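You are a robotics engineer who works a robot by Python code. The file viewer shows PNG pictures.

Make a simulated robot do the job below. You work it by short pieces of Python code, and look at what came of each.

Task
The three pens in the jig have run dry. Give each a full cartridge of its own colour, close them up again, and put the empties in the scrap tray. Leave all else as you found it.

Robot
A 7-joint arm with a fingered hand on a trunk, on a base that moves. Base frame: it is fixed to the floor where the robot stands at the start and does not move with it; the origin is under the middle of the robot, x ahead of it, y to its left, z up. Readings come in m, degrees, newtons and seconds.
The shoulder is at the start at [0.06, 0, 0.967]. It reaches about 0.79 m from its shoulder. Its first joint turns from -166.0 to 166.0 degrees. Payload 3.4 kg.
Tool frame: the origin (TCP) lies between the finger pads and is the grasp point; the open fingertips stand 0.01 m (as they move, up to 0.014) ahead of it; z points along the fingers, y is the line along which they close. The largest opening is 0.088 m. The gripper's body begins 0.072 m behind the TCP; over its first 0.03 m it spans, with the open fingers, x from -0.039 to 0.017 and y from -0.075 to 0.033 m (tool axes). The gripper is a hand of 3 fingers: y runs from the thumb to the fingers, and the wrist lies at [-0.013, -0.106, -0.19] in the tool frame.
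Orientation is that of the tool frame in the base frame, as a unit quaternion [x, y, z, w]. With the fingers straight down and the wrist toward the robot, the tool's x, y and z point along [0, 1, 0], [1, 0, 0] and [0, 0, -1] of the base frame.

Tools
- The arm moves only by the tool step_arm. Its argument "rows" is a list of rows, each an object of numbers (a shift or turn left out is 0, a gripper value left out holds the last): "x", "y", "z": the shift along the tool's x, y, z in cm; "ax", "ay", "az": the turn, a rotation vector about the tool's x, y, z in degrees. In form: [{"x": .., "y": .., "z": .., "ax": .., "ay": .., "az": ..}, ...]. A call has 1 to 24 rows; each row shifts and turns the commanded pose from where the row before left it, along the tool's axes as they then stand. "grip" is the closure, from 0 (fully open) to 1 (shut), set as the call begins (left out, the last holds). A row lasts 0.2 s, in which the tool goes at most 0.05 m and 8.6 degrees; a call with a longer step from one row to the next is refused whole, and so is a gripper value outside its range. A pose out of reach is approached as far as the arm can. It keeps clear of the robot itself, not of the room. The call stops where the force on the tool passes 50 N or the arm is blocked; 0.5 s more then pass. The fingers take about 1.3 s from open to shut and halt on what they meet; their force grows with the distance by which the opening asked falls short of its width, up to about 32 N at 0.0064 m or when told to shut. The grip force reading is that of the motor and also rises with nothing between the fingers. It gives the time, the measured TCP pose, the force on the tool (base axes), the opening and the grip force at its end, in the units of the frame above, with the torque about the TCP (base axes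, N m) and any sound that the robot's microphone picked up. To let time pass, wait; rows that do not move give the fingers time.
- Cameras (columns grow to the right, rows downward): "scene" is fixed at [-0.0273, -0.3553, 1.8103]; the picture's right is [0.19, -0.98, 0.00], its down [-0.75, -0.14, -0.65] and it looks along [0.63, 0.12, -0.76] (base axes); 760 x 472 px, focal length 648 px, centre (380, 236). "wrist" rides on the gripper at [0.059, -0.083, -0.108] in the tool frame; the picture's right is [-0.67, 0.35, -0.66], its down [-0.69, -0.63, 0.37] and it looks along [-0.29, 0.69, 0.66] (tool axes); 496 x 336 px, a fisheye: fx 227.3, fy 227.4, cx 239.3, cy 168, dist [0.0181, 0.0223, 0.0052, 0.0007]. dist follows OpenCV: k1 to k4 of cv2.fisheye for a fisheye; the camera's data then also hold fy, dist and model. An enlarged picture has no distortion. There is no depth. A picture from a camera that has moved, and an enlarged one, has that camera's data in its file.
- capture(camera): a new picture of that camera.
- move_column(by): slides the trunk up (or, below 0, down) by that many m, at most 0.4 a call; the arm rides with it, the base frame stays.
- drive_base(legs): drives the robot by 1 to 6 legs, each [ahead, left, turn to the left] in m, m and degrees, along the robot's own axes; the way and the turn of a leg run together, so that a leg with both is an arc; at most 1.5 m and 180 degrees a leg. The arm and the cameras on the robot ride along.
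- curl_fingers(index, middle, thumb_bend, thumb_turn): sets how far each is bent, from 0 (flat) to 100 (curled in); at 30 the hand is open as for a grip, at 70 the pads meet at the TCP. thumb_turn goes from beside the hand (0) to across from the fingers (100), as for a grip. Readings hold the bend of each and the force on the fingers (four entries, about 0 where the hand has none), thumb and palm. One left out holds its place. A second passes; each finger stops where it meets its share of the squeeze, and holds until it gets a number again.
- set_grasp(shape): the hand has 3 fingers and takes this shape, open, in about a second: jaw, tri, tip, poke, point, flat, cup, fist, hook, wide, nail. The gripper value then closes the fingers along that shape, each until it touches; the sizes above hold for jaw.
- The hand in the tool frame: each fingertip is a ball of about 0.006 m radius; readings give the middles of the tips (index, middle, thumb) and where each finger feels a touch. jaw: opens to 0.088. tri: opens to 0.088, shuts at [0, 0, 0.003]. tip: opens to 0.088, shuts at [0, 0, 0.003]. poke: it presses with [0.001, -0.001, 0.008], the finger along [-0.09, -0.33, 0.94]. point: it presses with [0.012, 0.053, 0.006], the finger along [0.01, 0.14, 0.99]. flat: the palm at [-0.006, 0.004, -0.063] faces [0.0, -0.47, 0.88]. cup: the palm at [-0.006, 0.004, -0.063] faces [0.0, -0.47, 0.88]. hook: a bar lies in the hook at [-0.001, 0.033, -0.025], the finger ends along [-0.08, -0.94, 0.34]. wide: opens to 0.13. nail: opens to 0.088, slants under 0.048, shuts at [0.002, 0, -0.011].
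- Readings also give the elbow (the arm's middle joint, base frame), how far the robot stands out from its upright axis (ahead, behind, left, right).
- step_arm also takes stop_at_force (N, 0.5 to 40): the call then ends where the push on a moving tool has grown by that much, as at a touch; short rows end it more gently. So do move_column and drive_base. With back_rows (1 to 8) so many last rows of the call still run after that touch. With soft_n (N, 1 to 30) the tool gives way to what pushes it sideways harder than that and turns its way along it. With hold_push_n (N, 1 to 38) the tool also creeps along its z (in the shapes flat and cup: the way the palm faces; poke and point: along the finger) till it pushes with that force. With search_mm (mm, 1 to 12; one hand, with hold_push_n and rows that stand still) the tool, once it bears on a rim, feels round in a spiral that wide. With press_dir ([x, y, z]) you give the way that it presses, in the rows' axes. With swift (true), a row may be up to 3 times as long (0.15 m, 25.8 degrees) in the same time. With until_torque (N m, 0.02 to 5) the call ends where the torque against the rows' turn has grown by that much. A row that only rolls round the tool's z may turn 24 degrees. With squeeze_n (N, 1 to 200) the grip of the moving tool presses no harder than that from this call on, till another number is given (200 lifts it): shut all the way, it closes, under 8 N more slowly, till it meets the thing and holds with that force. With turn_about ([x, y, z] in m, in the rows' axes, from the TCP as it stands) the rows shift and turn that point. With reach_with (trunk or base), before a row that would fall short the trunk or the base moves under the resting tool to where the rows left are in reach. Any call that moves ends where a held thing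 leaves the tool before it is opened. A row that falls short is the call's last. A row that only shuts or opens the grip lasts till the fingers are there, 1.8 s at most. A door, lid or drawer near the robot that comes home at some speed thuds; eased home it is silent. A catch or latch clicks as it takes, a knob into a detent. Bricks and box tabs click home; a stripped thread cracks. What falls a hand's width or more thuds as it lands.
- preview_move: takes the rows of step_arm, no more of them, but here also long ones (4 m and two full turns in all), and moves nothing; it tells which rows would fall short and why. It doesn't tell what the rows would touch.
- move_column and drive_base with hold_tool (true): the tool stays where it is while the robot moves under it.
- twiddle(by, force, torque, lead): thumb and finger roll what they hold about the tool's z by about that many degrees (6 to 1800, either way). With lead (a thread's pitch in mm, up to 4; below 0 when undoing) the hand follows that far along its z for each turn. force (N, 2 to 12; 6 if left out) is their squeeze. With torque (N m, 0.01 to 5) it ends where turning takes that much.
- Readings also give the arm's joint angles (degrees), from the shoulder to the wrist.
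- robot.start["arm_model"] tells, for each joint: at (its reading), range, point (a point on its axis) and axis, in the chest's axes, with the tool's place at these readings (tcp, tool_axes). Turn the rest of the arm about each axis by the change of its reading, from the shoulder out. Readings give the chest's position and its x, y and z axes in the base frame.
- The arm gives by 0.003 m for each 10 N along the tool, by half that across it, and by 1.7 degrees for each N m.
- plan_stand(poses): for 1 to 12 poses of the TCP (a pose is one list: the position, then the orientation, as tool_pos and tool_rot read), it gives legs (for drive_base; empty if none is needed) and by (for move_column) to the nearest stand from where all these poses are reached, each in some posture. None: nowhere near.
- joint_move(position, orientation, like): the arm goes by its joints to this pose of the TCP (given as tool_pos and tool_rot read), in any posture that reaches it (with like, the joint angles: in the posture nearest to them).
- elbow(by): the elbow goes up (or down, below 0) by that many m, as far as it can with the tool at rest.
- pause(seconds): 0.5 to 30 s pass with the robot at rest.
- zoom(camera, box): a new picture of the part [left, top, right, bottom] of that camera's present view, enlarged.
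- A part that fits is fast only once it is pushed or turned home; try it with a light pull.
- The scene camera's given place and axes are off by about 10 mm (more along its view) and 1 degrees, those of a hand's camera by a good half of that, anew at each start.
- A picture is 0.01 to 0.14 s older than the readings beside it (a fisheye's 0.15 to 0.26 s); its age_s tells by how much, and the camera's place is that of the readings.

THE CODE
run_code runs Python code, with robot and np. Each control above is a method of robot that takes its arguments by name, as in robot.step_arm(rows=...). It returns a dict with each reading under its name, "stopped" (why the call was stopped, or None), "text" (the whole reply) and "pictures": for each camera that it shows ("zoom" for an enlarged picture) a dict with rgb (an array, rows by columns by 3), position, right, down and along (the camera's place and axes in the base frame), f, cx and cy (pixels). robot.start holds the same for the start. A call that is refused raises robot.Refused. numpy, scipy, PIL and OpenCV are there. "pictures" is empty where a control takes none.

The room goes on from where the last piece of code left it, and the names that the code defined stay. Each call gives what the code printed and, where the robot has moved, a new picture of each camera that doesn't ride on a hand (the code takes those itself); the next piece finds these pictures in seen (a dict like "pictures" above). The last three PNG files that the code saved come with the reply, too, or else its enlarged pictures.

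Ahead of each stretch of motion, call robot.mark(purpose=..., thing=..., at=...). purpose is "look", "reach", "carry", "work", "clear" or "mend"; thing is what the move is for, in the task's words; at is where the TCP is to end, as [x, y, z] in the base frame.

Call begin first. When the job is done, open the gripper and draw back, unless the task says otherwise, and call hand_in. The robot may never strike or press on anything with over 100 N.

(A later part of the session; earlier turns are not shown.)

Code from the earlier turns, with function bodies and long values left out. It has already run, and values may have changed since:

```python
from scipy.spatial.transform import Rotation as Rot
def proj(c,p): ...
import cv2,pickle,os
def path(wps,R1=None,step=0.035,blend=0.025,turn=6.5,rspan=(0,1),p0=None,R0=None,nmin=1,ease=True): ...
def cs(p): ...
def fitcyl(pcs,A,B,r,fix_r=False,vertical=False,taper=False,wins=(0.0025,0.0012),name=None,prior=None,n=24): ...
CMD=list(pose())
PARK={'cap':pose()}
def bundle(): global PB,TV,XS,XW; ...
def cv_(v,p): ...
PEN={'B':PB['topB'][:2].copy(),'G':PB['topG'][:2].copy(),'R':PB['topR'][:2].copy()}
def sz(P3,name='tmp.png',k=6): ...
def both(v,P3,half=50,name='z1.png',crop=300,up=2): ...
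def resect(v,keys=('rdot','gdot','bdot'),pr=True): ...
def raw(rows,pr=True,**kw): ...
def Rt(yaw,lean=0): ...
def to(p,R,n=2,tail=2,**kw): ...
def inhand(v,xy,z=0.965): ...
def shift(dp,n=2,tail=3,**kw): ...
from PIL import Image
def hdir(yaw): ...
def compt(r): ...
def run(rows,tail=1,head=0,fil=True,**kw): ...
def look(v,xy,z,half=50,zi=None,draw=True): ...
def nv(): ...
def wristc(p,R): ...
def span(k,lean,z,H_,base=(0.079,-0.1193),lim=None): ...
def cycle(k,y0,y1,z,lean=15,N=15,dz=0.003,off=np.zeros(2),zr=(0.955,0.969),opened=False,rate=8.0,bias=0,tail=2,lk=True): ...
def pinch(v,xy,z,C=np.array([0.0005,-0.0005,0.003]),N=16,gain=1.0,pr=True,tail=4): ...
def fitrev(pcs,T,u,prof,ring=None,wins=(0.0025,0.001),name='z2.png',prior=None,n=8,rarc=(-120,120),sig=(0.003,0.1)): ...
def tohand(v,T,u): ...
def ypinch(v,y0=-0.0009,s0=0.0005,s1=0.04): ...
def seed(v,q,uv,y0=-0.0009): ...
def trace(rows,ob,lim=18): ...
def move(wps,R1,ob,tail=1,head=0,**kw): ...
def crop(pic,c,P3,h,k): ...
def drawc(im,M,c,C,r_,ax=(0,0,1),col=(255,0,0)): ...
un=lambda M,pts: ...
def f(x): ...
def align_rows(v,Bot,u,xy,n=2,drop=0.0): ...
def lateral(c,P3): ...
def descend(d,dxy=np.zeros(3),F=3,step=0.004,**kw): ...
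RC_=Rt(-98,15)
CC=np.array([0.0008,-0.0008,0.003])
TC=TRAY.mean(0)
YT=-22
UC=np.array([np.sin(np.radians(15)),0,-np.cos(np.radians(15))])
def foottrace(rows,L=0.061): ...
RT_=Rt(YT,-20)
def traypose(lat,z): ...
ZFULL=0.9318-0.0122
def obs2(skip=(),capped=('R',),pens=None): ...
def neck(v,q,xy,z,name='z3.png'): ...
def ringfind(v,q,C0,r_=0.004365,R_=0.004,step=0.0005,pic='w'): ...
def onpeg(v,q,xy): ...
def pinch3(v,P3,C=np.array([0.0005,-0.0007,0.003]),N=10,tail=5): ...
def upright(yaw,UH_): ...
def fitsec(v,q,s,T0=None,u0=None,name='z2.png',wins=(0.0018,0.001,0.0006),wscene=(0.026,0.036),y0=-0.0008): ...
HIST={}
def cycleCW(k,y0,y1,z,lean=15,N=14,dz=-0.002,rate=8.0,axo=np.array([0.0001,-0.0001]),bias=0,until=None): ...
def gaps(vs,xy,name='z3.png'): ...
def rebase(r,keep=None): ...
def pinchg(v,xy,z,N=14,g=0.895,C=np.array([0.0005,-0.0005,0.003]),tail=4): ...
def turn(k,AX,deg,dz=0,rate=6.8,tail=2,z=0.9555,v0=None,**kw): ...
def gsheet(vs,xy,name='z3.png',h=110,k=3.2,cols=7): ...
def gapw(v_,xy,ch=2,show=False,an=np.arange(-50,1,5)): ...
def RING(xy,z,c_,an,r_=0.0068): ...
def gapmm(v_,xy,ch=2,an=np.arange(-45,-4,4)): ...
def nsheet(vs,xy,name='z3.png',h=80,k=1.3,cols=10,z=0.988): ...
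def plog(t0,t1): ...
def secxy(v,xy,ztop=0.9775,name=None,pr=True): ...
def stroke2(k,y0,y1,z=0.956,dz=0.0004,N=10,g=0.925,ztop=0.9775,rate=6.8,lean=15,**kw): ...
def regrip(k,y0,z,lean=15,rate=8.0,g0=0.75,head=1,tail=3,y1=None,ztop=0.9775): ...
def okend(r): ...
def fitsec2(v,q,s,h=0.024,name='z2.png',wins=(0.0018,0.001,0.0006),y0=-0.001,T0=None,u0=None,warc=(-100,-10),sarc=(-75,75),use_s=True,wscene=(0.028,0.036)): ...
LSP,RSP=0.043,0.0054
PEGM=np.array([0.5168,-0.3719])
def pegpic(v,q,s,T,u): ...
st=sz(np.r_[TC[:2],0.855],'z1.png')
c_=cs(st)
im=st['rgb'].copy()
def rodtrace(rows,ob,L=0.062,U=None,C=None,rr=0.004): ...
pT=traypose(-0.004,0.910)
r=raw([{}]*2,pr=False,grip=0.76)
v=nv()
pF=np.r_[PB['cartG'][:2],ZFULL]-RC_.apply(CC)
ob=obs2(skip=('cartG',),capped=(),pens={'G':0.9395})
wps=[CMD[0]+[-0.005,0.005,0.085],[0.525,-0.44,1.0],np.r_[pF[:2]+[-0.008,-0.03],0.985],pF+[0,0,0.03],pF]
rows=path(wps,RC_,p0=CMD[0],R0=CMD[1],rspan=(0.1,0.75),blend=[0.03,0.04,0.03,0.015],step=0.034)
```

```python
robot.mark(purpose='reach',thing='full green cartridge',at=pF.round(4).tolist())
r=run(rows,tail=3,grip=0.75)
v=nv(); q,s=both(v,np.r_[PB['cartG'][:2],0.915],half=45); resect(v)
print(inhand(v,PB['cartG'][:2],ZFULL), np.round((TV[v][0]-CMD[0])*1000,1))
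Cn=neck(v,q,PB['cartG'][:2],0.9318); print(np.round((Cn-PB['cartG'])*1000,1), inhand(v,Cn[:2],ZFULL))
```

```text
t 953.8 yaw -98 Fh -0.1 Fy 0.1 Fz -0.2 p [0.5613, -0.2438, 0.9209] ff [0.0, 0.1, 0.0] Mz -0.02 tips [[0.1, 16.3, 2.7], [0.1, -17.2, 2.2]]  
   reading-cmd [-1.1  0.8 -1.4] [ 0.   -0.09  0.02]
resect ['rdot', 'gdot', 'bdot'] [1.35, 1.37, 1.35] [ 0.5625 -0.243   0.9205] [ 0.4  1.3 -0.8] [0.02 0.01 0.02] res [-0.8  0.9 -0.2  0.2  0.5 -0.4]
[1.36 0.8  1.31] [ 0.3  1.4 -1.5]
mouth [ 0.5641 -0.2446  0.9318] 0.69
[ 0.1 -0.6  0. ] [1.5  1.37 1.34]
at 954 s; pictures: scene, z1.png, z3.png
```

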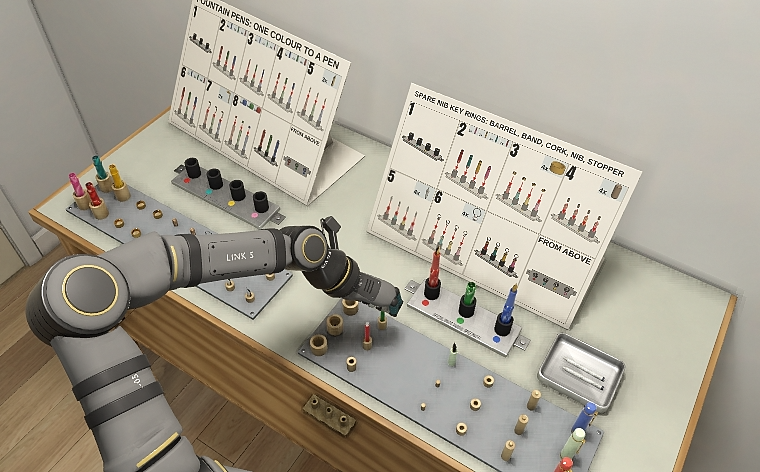

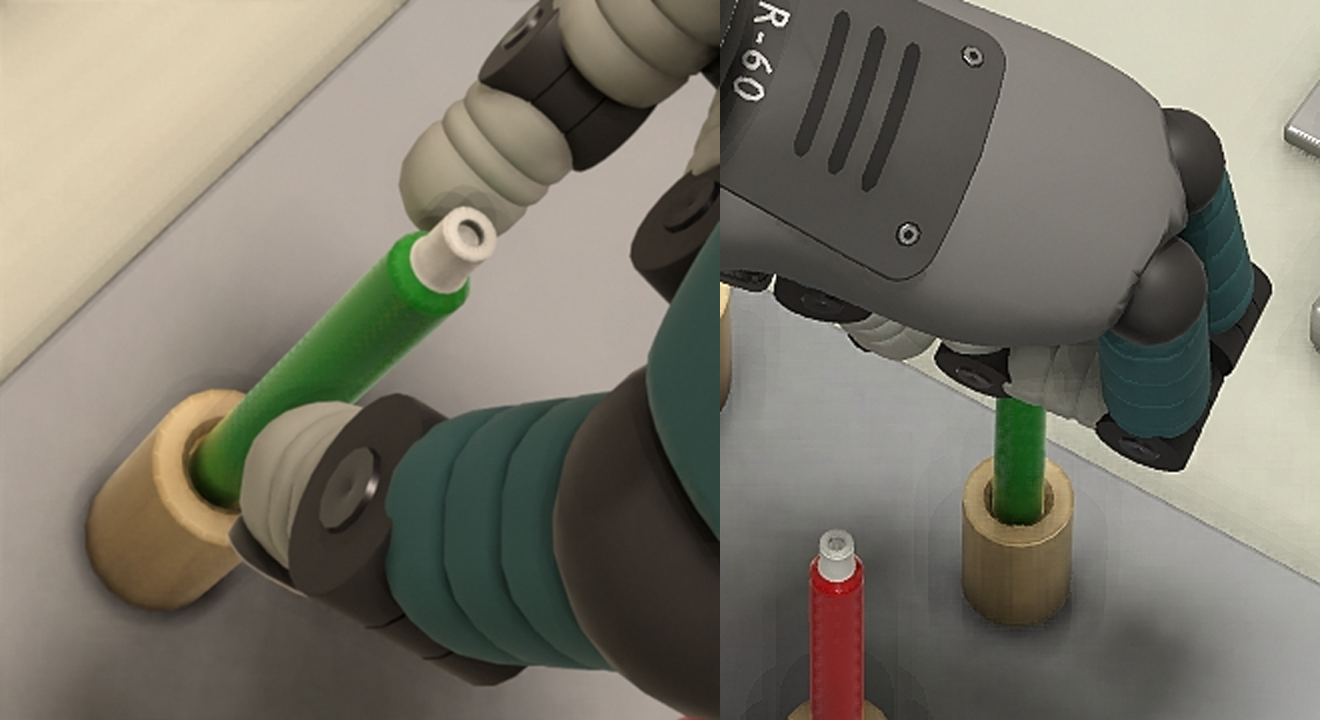

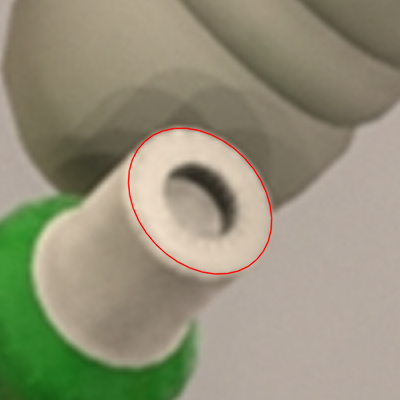

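```python
r=shift([0.0,-0.0007,0.0006],n=1,tail=6,pr=False,grip=1.0,squeeze_n=6); print(compt(r),r['finger_gap'])
assert r['finger forces'][0]>1.5 and r['finger forces'][4]>1.5
pH=np.r_[PEN['G'],1.009]-RC_.apply(CC); ob=obs2(skip=('cartG',),capped=(),pens={'G':0.9395})
wps=[CMD[0]+[0,0,0.062],np.r_[0.585,-0.335,1.018],pH+[-0.012,0.004,0.006],pH]
rows=path(wps,RC_,p0=CMD[0],R0=CMD[1],blend=[0.015,0.04,0.01],step=0.02)
print(len(rows),trace(rows,ob),rodtrace(rows,ob),robot.preview_move(rows=rows)['text'].split('\n')[0])
```

```text
t 956.5 yaw -98 Fh -0.0 Fy 0.4 Fz -0.0 p [0.5631, -0.2444, 0.9208] ff [5.4, 0.1, 5.0] Mz -0.03 tips [[1.1, 5.9, 2.0], [-0.1, -7.8, 2.2]]   0.0028
13 {'cartR': 35, 'B': 36} {'G': 3} every row is in reach
at 957 s; pictures: scene
```

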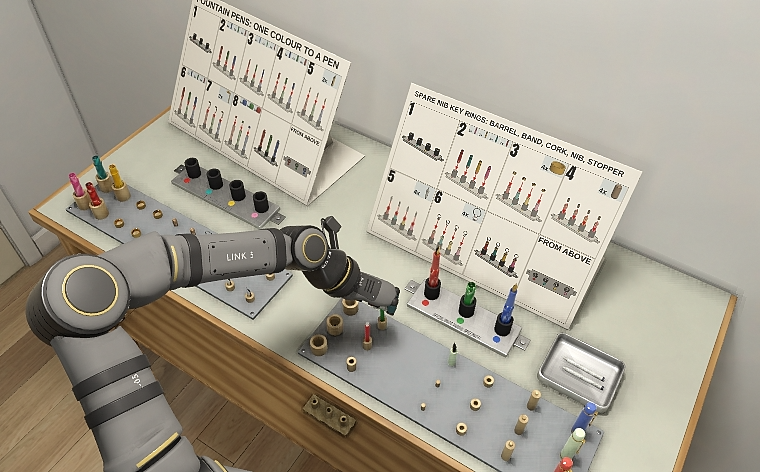

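```python
robot.mark(purpose='carry',thing='full green cartridge',at=(pH-[0,0,0.061]).round(4).tolist())
r=run(rows,tail=5)
v=nv(); q,s=both(v,np.r_[PEN['G'],0.97],half=50); resect(v); print(np.round((TV[v][0]-CMD[0])*1000,1))
def fitcart(v,q,s,xy,zb=0.951,zt=0.992):
    p_,R_=TV[v]; P0=p_+R_.apply(CC); u0=R_.apply(UC); a0=P0+u0*(zb-P0[2])/u0[2]; b0=P0+u0*(zt-P0[2])/u0[2]
    A,B_,rr=fitcyl([(q,cv_(v,q)),(s,cs(s))],a0,b0,0.0035,fix_r=True,wins=(0.0032,0.0016,0.0008),name='z2.png')
    u=(B_-A)/np.linalg.norm(B_-A); Bot=A+u*(P0[2]-0.0613-A[2])/u[2]; print('foot',np.round(Bot,4),'off',np.round((Bot[:2]-xy)*1000,1)); return Bot,u
Bot,u=fitcart(v,q,s,PEN['G'])
```

```text
t 960.2 yaw -98 Fh 0.0 Fy -0.4 Fz 0.1 p [0.6239, -0.3874, 1.0104] ff [5.2, 0.0, 5.0] Mz 0.01 tips [[1.1, 5.9, 2.0], [-0.1, -7.8, 2.2]]  
   reading-cmd [ 0.8 -2.4 -1.3] [ 0.   -0.09  0.02]
resect ['rdot', 'gdot', 'bdot'] [1.25, 1.32, 1.32] [ 0.6244 -0.3855  1.0109] [ 0.9  0.5 -0.2] [ 0.02 -0.03 -0.01] res [-0.4 -0.  -0.4  0.3  0.  -0.2]
[ 1.2 -0.1 -0.5]
fit [ 0.6268 -0.3834  0.951 ] [ 0.6283 -0.3845  0.992 ] dia mm [7. 7.] n 92 inl 81 tilt [ 1.9998 -1.4982]
foot [ 0.6267 -0.3833  0.947 ] off [2.  1.1]
at 960 s; pictures: scene, z1.png, z2.png
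```

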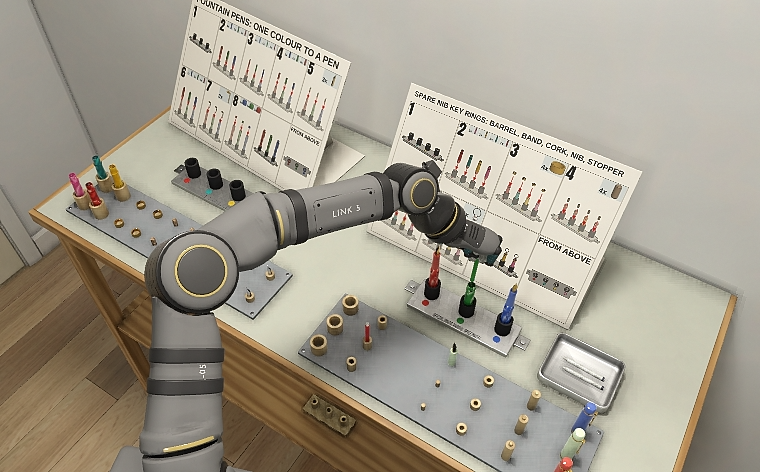

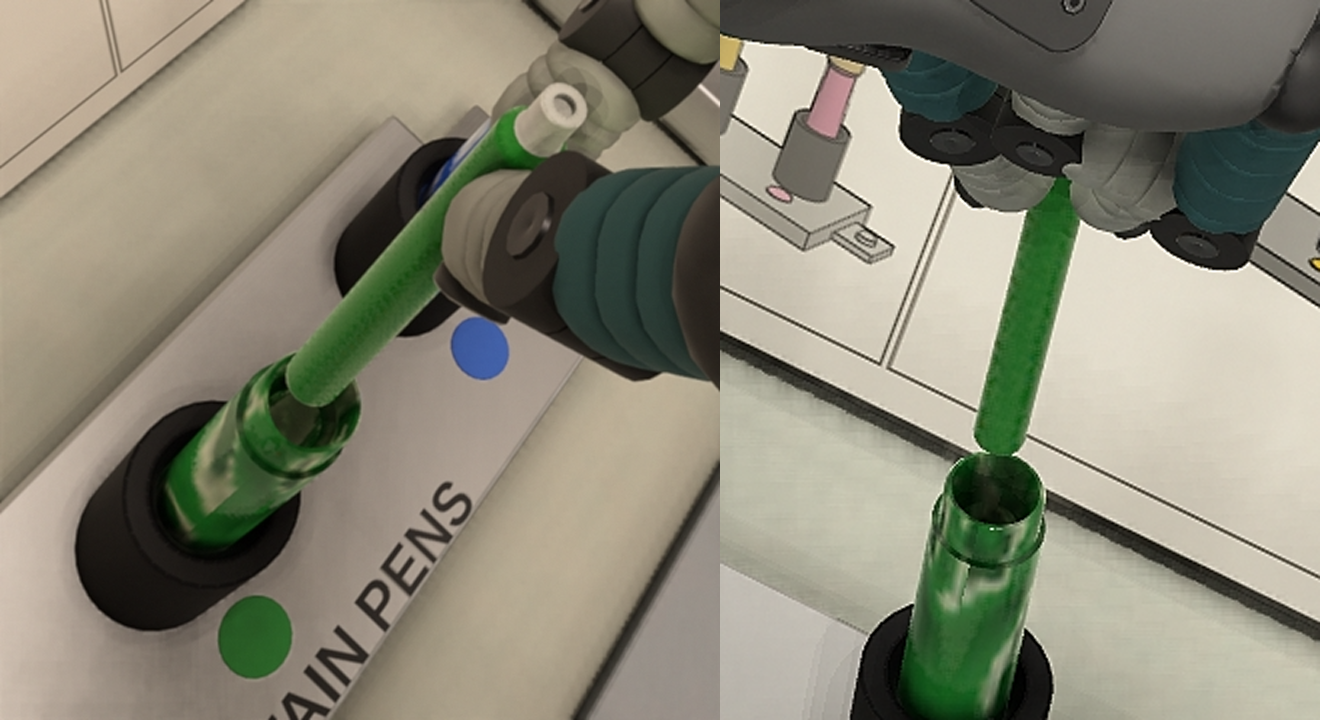

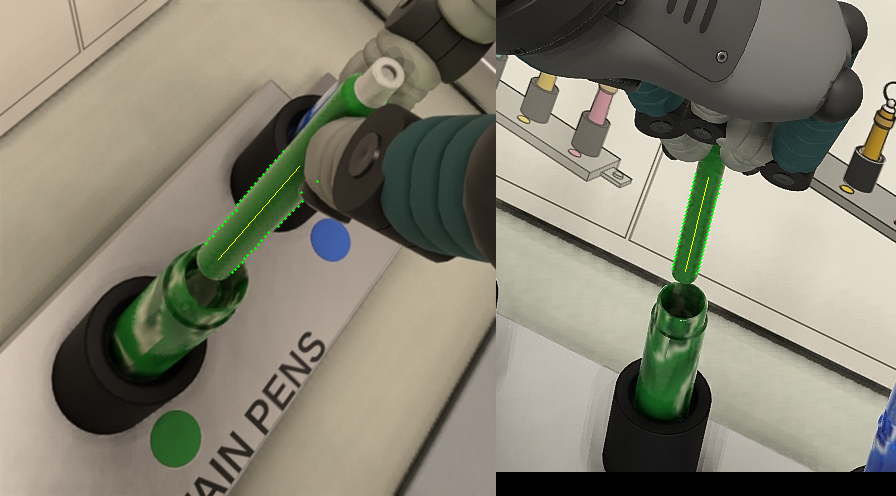

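```python
p1,R1=align_rows(v,Bot,u,PEN['G']+[0.0002,0],drop=0.003); print(np.round((p1-CMD[0])*1000,1))
r=to(p1,R1,n=3,tail=1,pr=False); print(compt(r))
r=descend(0.063,F=1.6,step=0.005)
v=nv(); q,s=both(v,np.r_[PEN['G'],0.948],half=45); resect(v); Cn=neck(v,q,PEN['G'],0.9595); print(np.round((Cn[:2]-PEN['G'])*1000,1))
```

```text
[-4.   0.6 -3.1]
t 961.2 yaw -98 Fh 0.3 Fy 0.4 Fz 0.1 p [0.6217, -0.3836, 1.0084] ff [5.2, 0.1, 5.0] Mz 0.0 tips [[1.1, 5.9, 2.0], [-0.1, -7.8, 2.2]]  
t 964.6 yaw -98 Fh -0.1 Fy 0.6 Fz 0.8 p [0.62, -0.3848, 0.9486] ff [7.5, 0.0, 5.1] Mz -0.01 tips [[1.1, 5.9, 2.0], [-0.1, -7.8, 2.2]]  stopped in row 13: the force on the tool changed by as much as was asked; the commanded pose now lies on the row's line, as far along as the tool got
resect ['rdot', 'gdot'] [1.3, 1.31] [ 0.6207 -0.3837  0.9482] [ 1.   1.1 -0.5] [ 0.02 -0.02 -0.01] res [-0.3 -0.1 -0.5  0.4]
mouth [ 0.6248 -0.3832  0.9595] 0.78
[0.1 1.2]
at 965 s; pictures: scene, z1.png, z3.png
```

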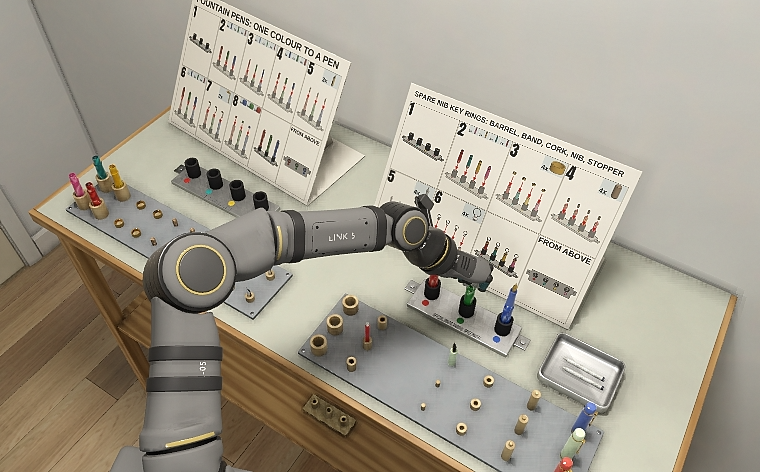

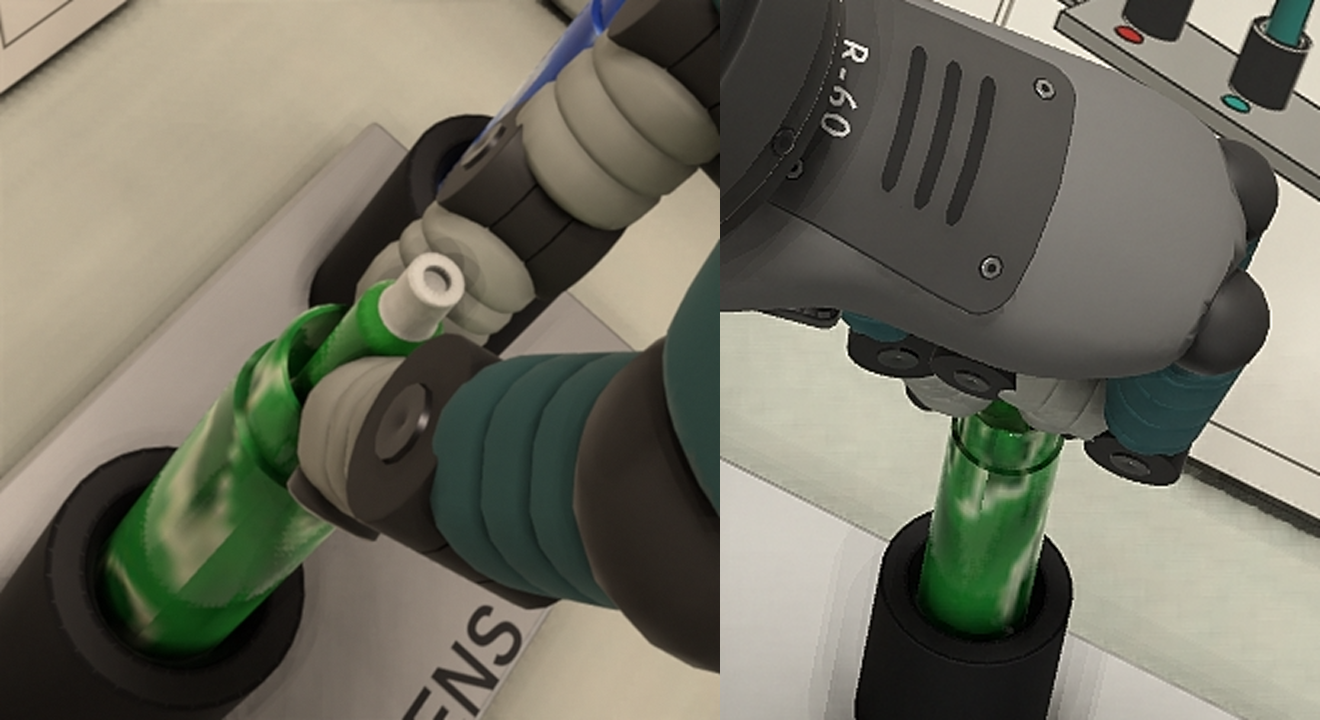

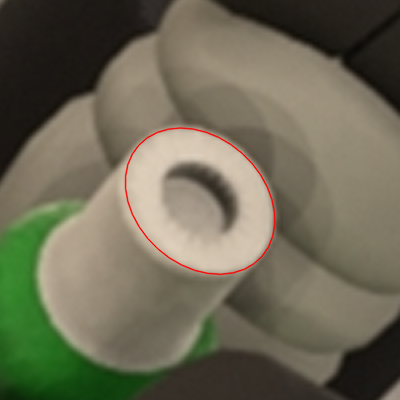

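```python
pS,RS_=PARK['secG']; RS_=Rt(-100,15); pS=np.r_[PEGM+[0.0002,0],0.8775]-RS_.apply([0.0004,-0.0008,0.003]); print(pS)
CMD[0]=np.array([0.6202,-0.3842,0.9482])
ob=obs2(skip=('G','sec','cartG'),capped=())
robot.mark(purpose='reach',thing='grip section of the green pen',at=pS.round(4).tolist())
r=move([CMD[0]+[-0.008,0.001,0.026],np.r_[pS[:2]+[0.012,0],0.965],pS+[0,0,0.05],pS],RS_,ob,head=2,tail=5,grip=0.73,blend=[0.012,0.02,0.012],step=0.024)
v=nv(); q,s=both(v,np.r_[PEGM,0.885],half=45); resect(v); print(np.round((TV[v][0]-CMD[0])*1000,1))
a=secxy(v,PEGM,0.9025,name='z2.png'); print(inhand(v,a,0.8775),inhand(v,PEGM,0.8775))
sg=sz(np.r_[PEN['G'],0.95],'z3.png')
```

```text
[ 0.5157 -0.3725  0.8803]
rows 9 {'B': 18, 'R': 23} every row is in reach
t 969.0 yaw -100 Fh -0.0 Fy 0.0 Fz 0.2 p [0.5167, -0.3717, 0.8813] ff [0.0, 0.0, 0.0] Mz -0.02 tips [[0.2, 18.4, 3.0], [0.0, -17.8, 2.6]]  
   reading-cmd [1.  0.8 1. ] [ 0.05  0.   -0.06]
resect ['rdot', 'gdot', 'bdot'] [1.37, 1.36, 1.35] [ 0.516  -0.3723  0.8803] [-0.3 -0.1 -0.5] [-0.02  0.02  0.02] res [ 0.5  0.1 -0.5  0.3  0.1 -0.3]
[ 0.   0.  -0.2]
v218 ring lat 0.42 along -1.17
[ 0.41 -0.42  2.97] [ 0.02 -0.55  2.87]
at 969 s; pictures: scene, z1.png, z2.png, z3.png
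```

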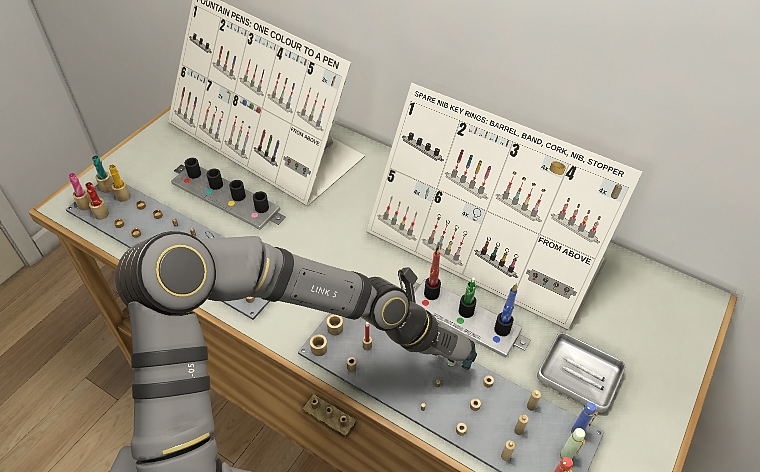

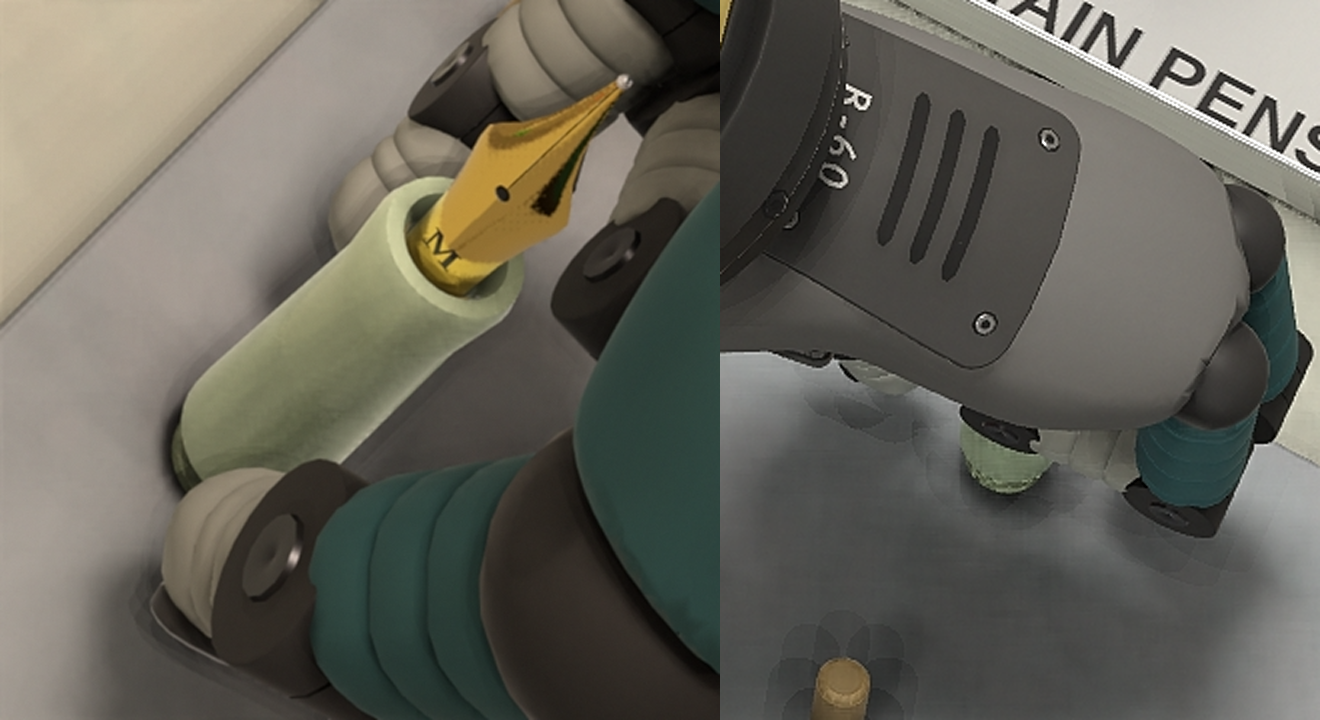

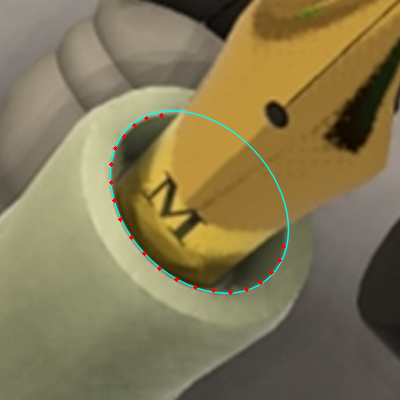

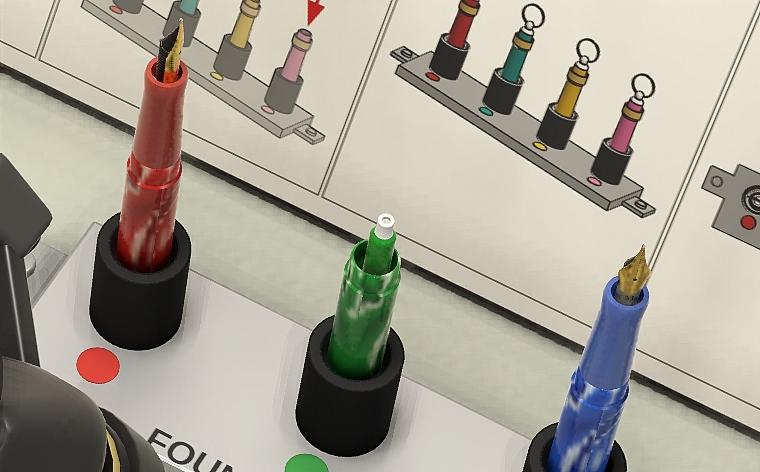

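```python
c_=cs(sg); print('mouth px',proj(c_,np.r_[PEN['G'],0.9595]))
Cm=neck(v,sg,PEN['G'],0.9595,name='z3.png') if False else None
im,M=crop(sg,c_,np.r_[PEN['G'],0.95],200,5); drawc(im,M,c_,np.r_[PEN['G'],0.9595],0.0023); drawc(im,M,c_,np.r_[PEN['G'],0.9395],0.0068); Image.fromarray(im).save('z3.png')
r=raw([{}]*6,pr=False,grip=1.0,squeeze_n=6.5); print(compt(r),r['finger_gap'])
assert r['finger forces'][0]>2 and r['finger forces'][4]>2
pH=np.r_[PEN['G'],0.9865]-RS_.apply([0.0005,-0.0008,0.003]); ob=obs2(skip=('G','sec','cartG'),capped=())
robot.mark(purpose='carry',thing='grip section of the green pen',at=(pH-[0,0,0.028]).round(4).tolist())
r=move([CMD[0]+[0,0,0.07],np.r_[pH[:2]+[-0.04,0.005],0.999],pH+[-0.006,0,0.006],pH],RS_,ob,tail=6,blend=[0.035,0.03,0.005],step=0.02)
v=nv(); q,s=both(v,np.r_[PEN['G'],0.975],half=50); resect(v); print(np.round((TV[v][0]-CMD[0])*1000,1))
T,u=fitsec2(v,q,s,h=0.0238,warc=(-100,-30))
```

```text
mouth px [384.1268 215.7873]
t 971.3 yaw -100 Fh 0.0 Fy 0.1 Fz 0.2 p [0.5167, -0.3717, 0.8814] ff [6.6, 0.0, 6.4] Mz 0.04 tips [[0.7, 9.2, 4.3], [0.1, -10.2, 3.5]]   0.0064
rows 11 {'B': 21, 'R': 30} every row is in reach
t 974.8 yaw -100 Fh 0.1 Fy -0.1 Fz -0.3 p [0.6217, -0.3858, 0.9893] ff [6.2, 0.0, 6.3] Mz 0.0 tips [[0.7, 9.2, 4.3], [0.1, -10.2, 3.5]]  
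   reading-cmd [-1.6 -0.8  0. ] [ 0.05  0.   -0.06]
resect ['rdot', 'gdot'] [1.24, 1.33] [ 0.6221 -0.3852  0.9891] [-0.3  0.3 -0.2] [ 0.01  0.01 -0.01] res [-0.1 -0.5  0.1  0.8]
[-0.9 -0.  -0.2]
ring score 0.14 [ 1.9 -3.9  2.4]
top [ 0.6247 -0.3902  1.0105] bottom [ 0.6233 -0.3825  0.9682] tilt [  1.9 -10.3] n 88 inl 61 hand [  8.9   4.4 -19.7] [ 0.315  0.169 -0.934] at pinch [1.2 0.3 3. ]
at 975 s; pictures: scene, z3.png, z1.png, z2.png
```

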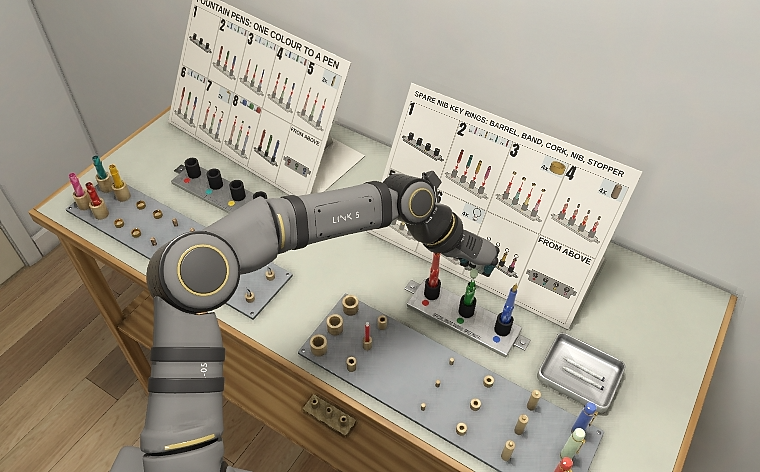

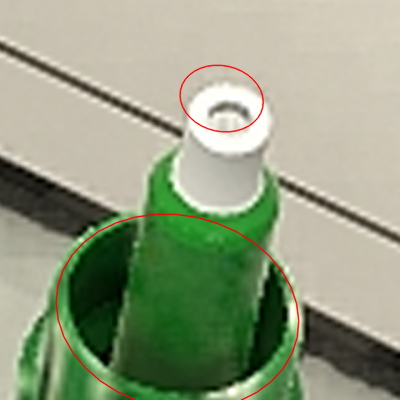

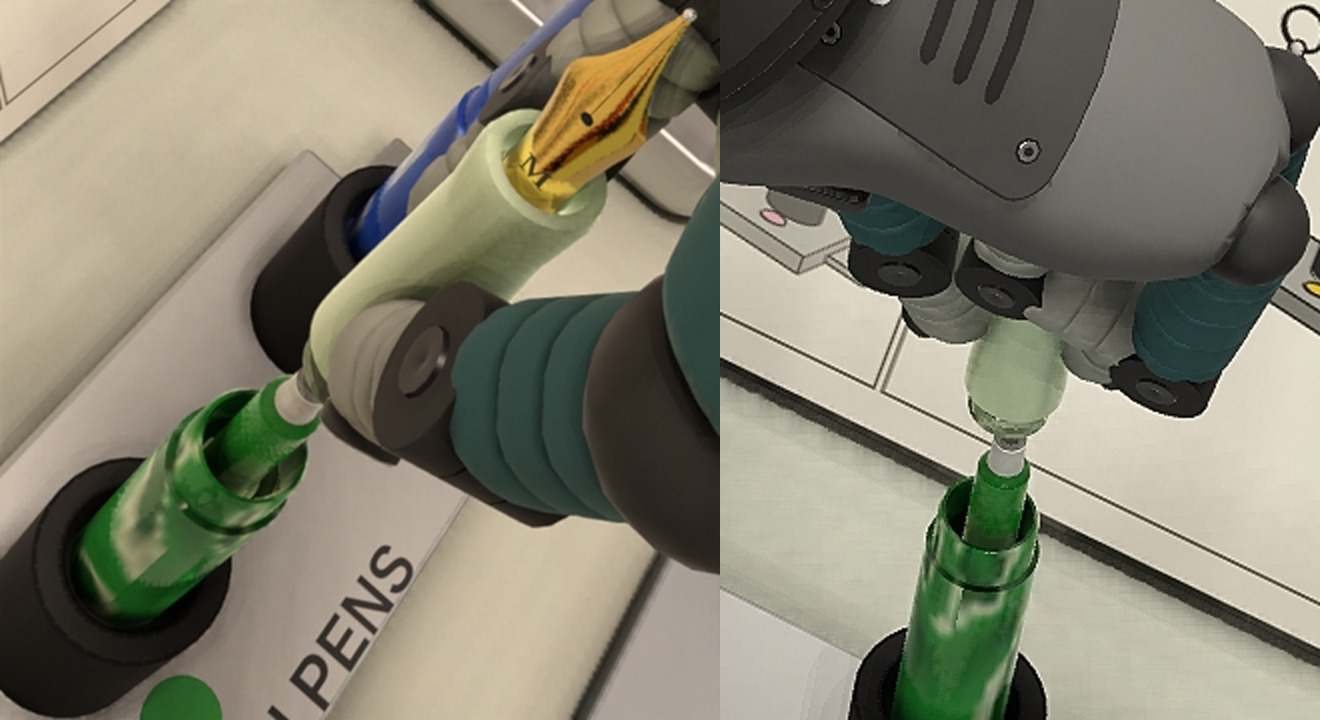

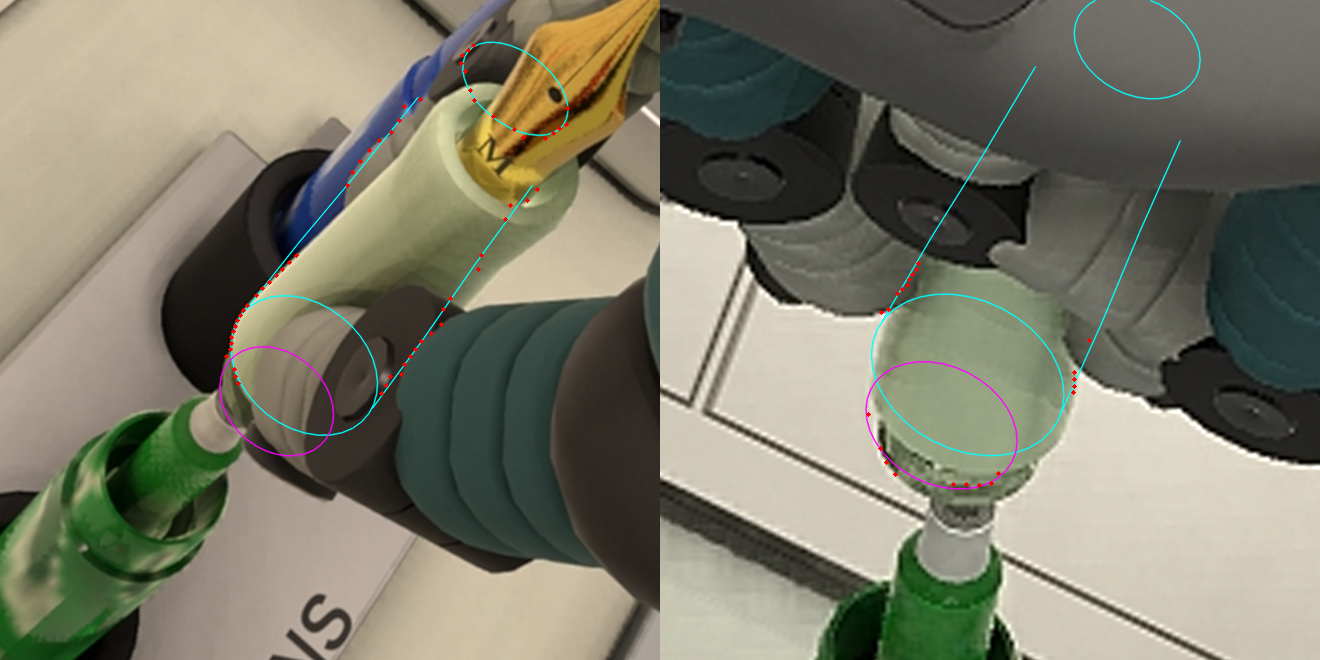

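```python
def secseed(v,h=0.0238): p_,R_=TV[v]; u0=R_.apply(UC); return p_+R_.apply([0.0005,-0.0008,0.003])+h*u0,u0
T0,u0=secseed(v); T,u=fitsec2(v,q,s,h=0.0238,warc=(-100,-30),T0=T0,u0=u0,wins=(0.0018,0.0012,0.0008,0.0005))
A,B_,rr=fitcyl([(q,cv_(v,q)),(s,cs(s))],np.r_[PEN['G'],0.944],np.r_[PEN['G'],0.952],0.0035,fix_r=True,vertical=True,wins=(0.0016,0.0008),name='z3.png',n=12)
A2,_,rr=fitcyl([(q,cv_(v,q)),(s,cs(s))],np.r_[PEN['G'],0.905],np.r_[PEN['G'],0.929],0.0077,vertical=True,wins=(0.0016,0.0008))
```

```text
top [ 0.6238 -0.3854  1.0093] bottom [ 0.6236 -0.3838  0.9663] tilt [ 0.2 -2.2] n 101 inl 87 hand [  6.9  -0.1 -19. ] [ 0.269  0.034 -0.963] at pinch [ 0.8 -0.9  3. ]
fit [ 0.6243 -0.3851  0.944 ] [ 0.6243 -0.3851  0.952 ] dia mm [7. 7.] n 47 inl 26 tilt [0. 0.]
fit [ 0.6246 -0.3843  0.905 ] [ 0.6246 -0.3843  0.929 ] dia mm [15.5743 15.5743] n 87 inl 46 tilt [0. 0.]
at 975 s; pictures: z2.png, z3.png
```

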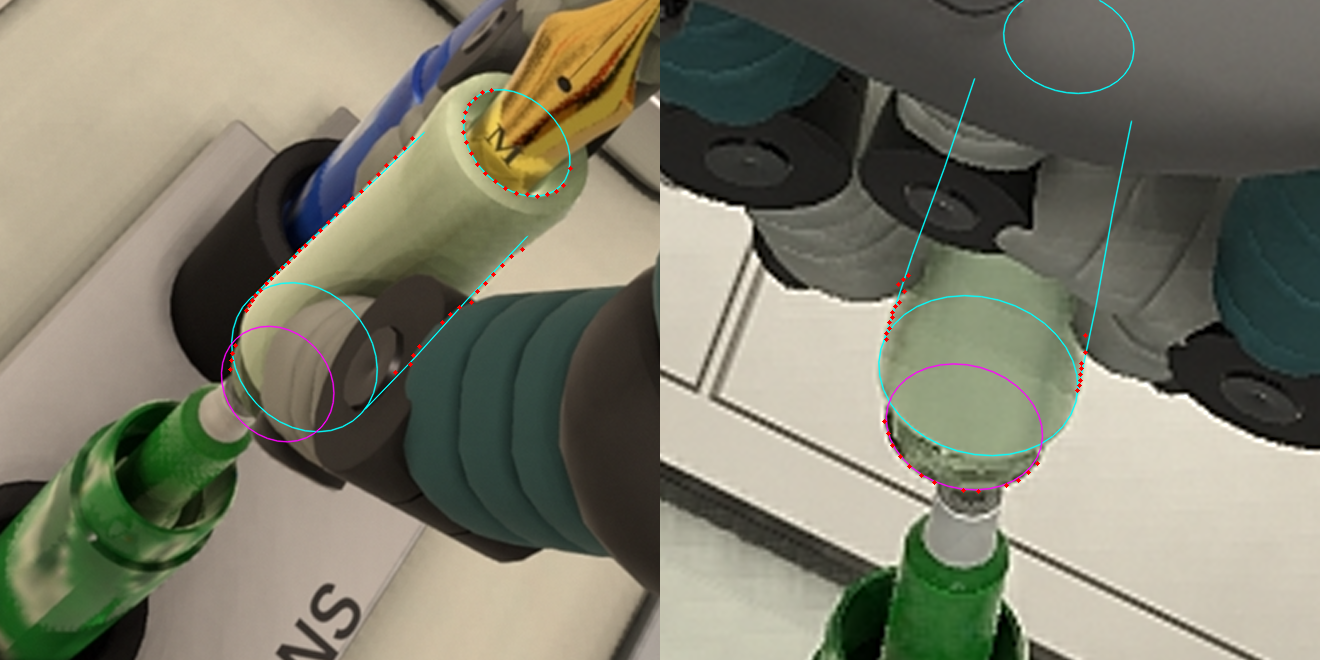

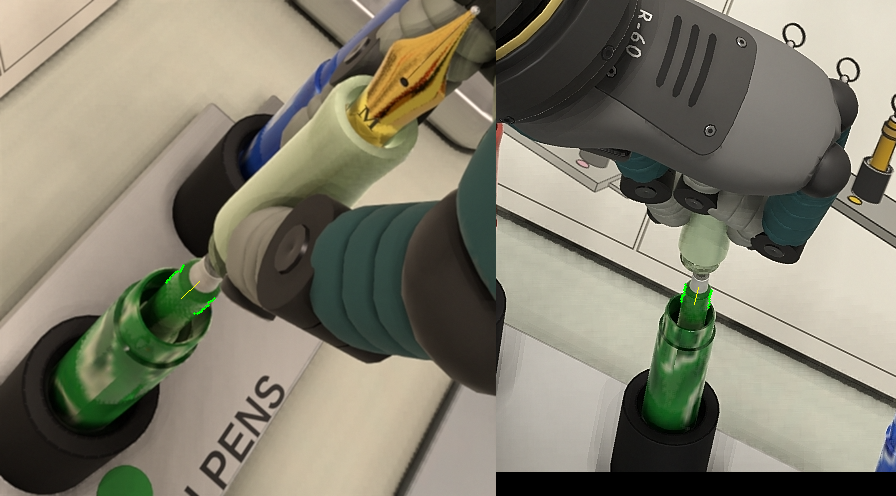

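```python
p1,R1=align_rows(v,T-u*LSP,u,np.array([0.6241,-0.3846]),drop=0.003); print(np.round((p1-CMD[0])*1000,1))
r=to(p1,R1,n=3,tail=1,pr=False); print(compt(r))
r=descend(0.029,F=2,step=0.0036)
v=nv(); q,s=both(v,np.r_[PEN['G'],0.96],half=50); resect(v); print(np.round((TV[v][0]-CMD[0])*1000,1))
T0,u0=secseed(v); T,u=fitsec2(v,q,s,h=0.0235,warc=(-100,-30),T0=T0,u0=u0,wins=(0.0018,0.0012,0.0008,0.0005),use_s=False)
gaps(['v202','v204',v],PEN['G'])
```

```text
[ 0.4  0.  -3. ]
t 975.8 yaw -100 Fh 1.1 Fy 0.3 Fz 0.1 p [0.6231, -0.3846, 0.9858] ff [6.2, 0.1, 6.2] Mz 0.01 tips [[0.7, 9.2, 4.3], [0.1, -10.2, 3.5]]  
t 978.2 yaw -100 Fh -0.6 Fy -0.5 Fz -0.3 p [0.6221, -0.3859, 0.962] ff [6.2, 0.0, 6.8] Mz -0.03 tips [[0.7, 9.2, 4.3], [0.6, -11.3, 2.8]]  stopped in row 9: the force on the tool changed by as much as was asked; the commanded pose now lies on the row's line, as far along as the tool got
resect ['rdot', 'gdot'] [1.25, 1.33] [ 0.6235 -0.3853  0.9613] [ 0.4  0.3 -0.5] [ 0.   -0.01 -0.03] res [-0.5 -0.9  0.1  1.1]
[ 0.1 -0.2 -0.7]
top [ 0.6249 -0.3843  0.9827] bottom [ 0.6246 -0.3853  0.9397] tilt [0.5 1.4] n 68 inl 62 hand [  7.   -0.6 -20.3] [ 0.274  0.006 -0.962] at pinch [ 0.4 -0.7  3. ]
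at 978 s; pictures: scene, z1.png, z2.png, z3.png
```

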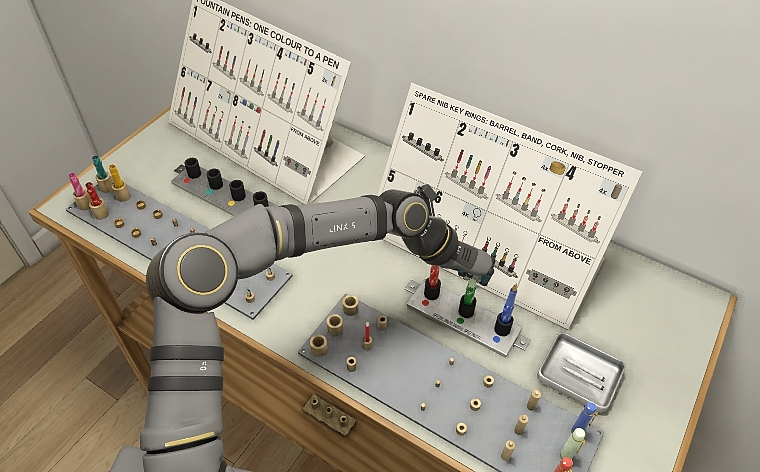

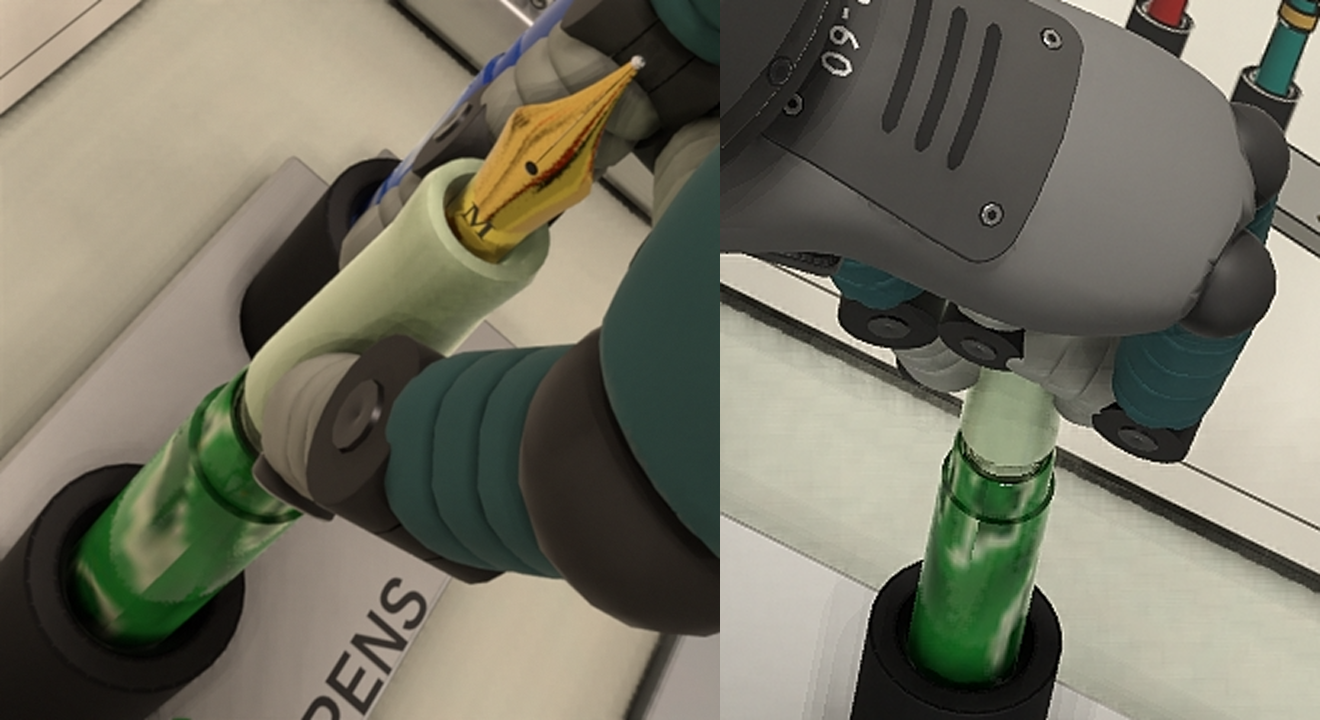

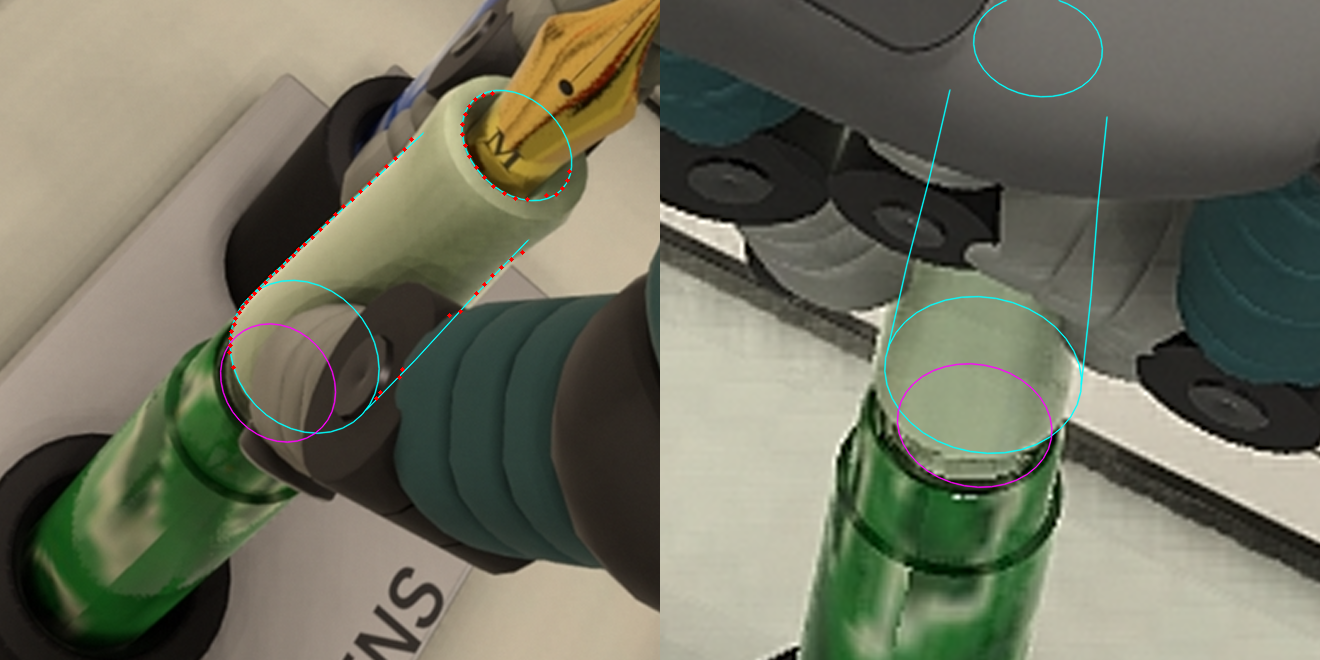

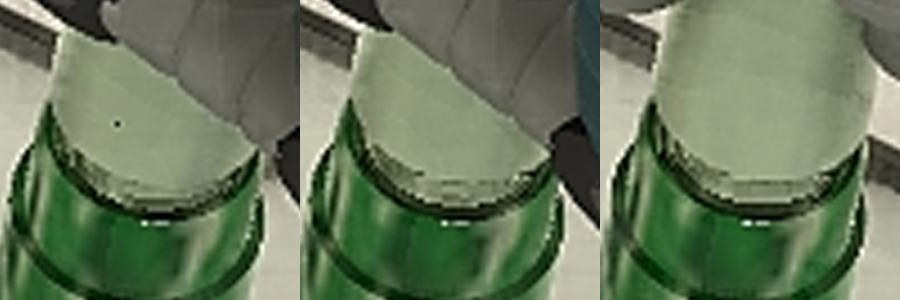

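```python
CMD[0]=np.array([0.6234,-0.3852,0.9613]); HIST['Gin']=[]
r,v2=stroke2('G',24,-121,z=0.9575,ztop=0.9812,dz=-0.003,N=10,g=0.925)
gaps(['v204','v220',v2],PEN['G'])
```

```text
t 983.6 yaw 24 Fh -0.2 Fy -0.2 Fz -0.2 p [0.6256, -0.3851, 0.9593] ff [0.0, 0.0, 0.0] Mz 0.04 tips [[0.5, 16.5, 4.0], [0.5, -17.7, 2.9]]  
   reading-cmd [-0.1 -0.1 -1. ] [ 0.06 -0.09 -0.05]
resect ['rdot', 'gdot'] [1.37, 1.35] [ 0.6262 -0.3849  0.9596] [0.5 0.3 0. ] [ 0.   -0.01 -0.  ] res [ 0.1  0.3  0.  -0.5]
v221 TV-CMD [ 0.5  0.1 -0.5] inhand [ 0.49 -1.2   2.32]
v221 ring lat 0.02 along 0.29
shift [-0.6 -0.4  0. ] t 985.5 yaw 24 Fh -0.3 Fy 0.5 Fz -0.1 p [0.6253, -0.3874, 0.96] ff [4.2, 0.0, 3.5] Mz 0.04 tips [[1.1, 9.1, 3.8], [-0.2, -11.5, 2.6]]   gap 0.0079 gf 3.1
t 990.9 yaw -121 Fh -0.6 Fy 0.4 Fz 3.5 p [0.6225, -0.385, 0.9595] ff [5.4, 0.0, 5.0] Mz -0.03 tips [[1.1, 9.1, 3.8], [-0.2, -11.5, 2.6]]  
resect ['gdot'] [1.19] [ 0.6229 -0.385   0.958 ] [-0.2 -0.2  0.1] [-0.  0.  0.] res [ 0.1 -0.1]
v222 TV-CMD [-0.3 -0.8  1.1] inhand [ 1.06 -1.48  0.82]
at 991 s; pictures: scene, z1.png, z2.png, z3.png
```

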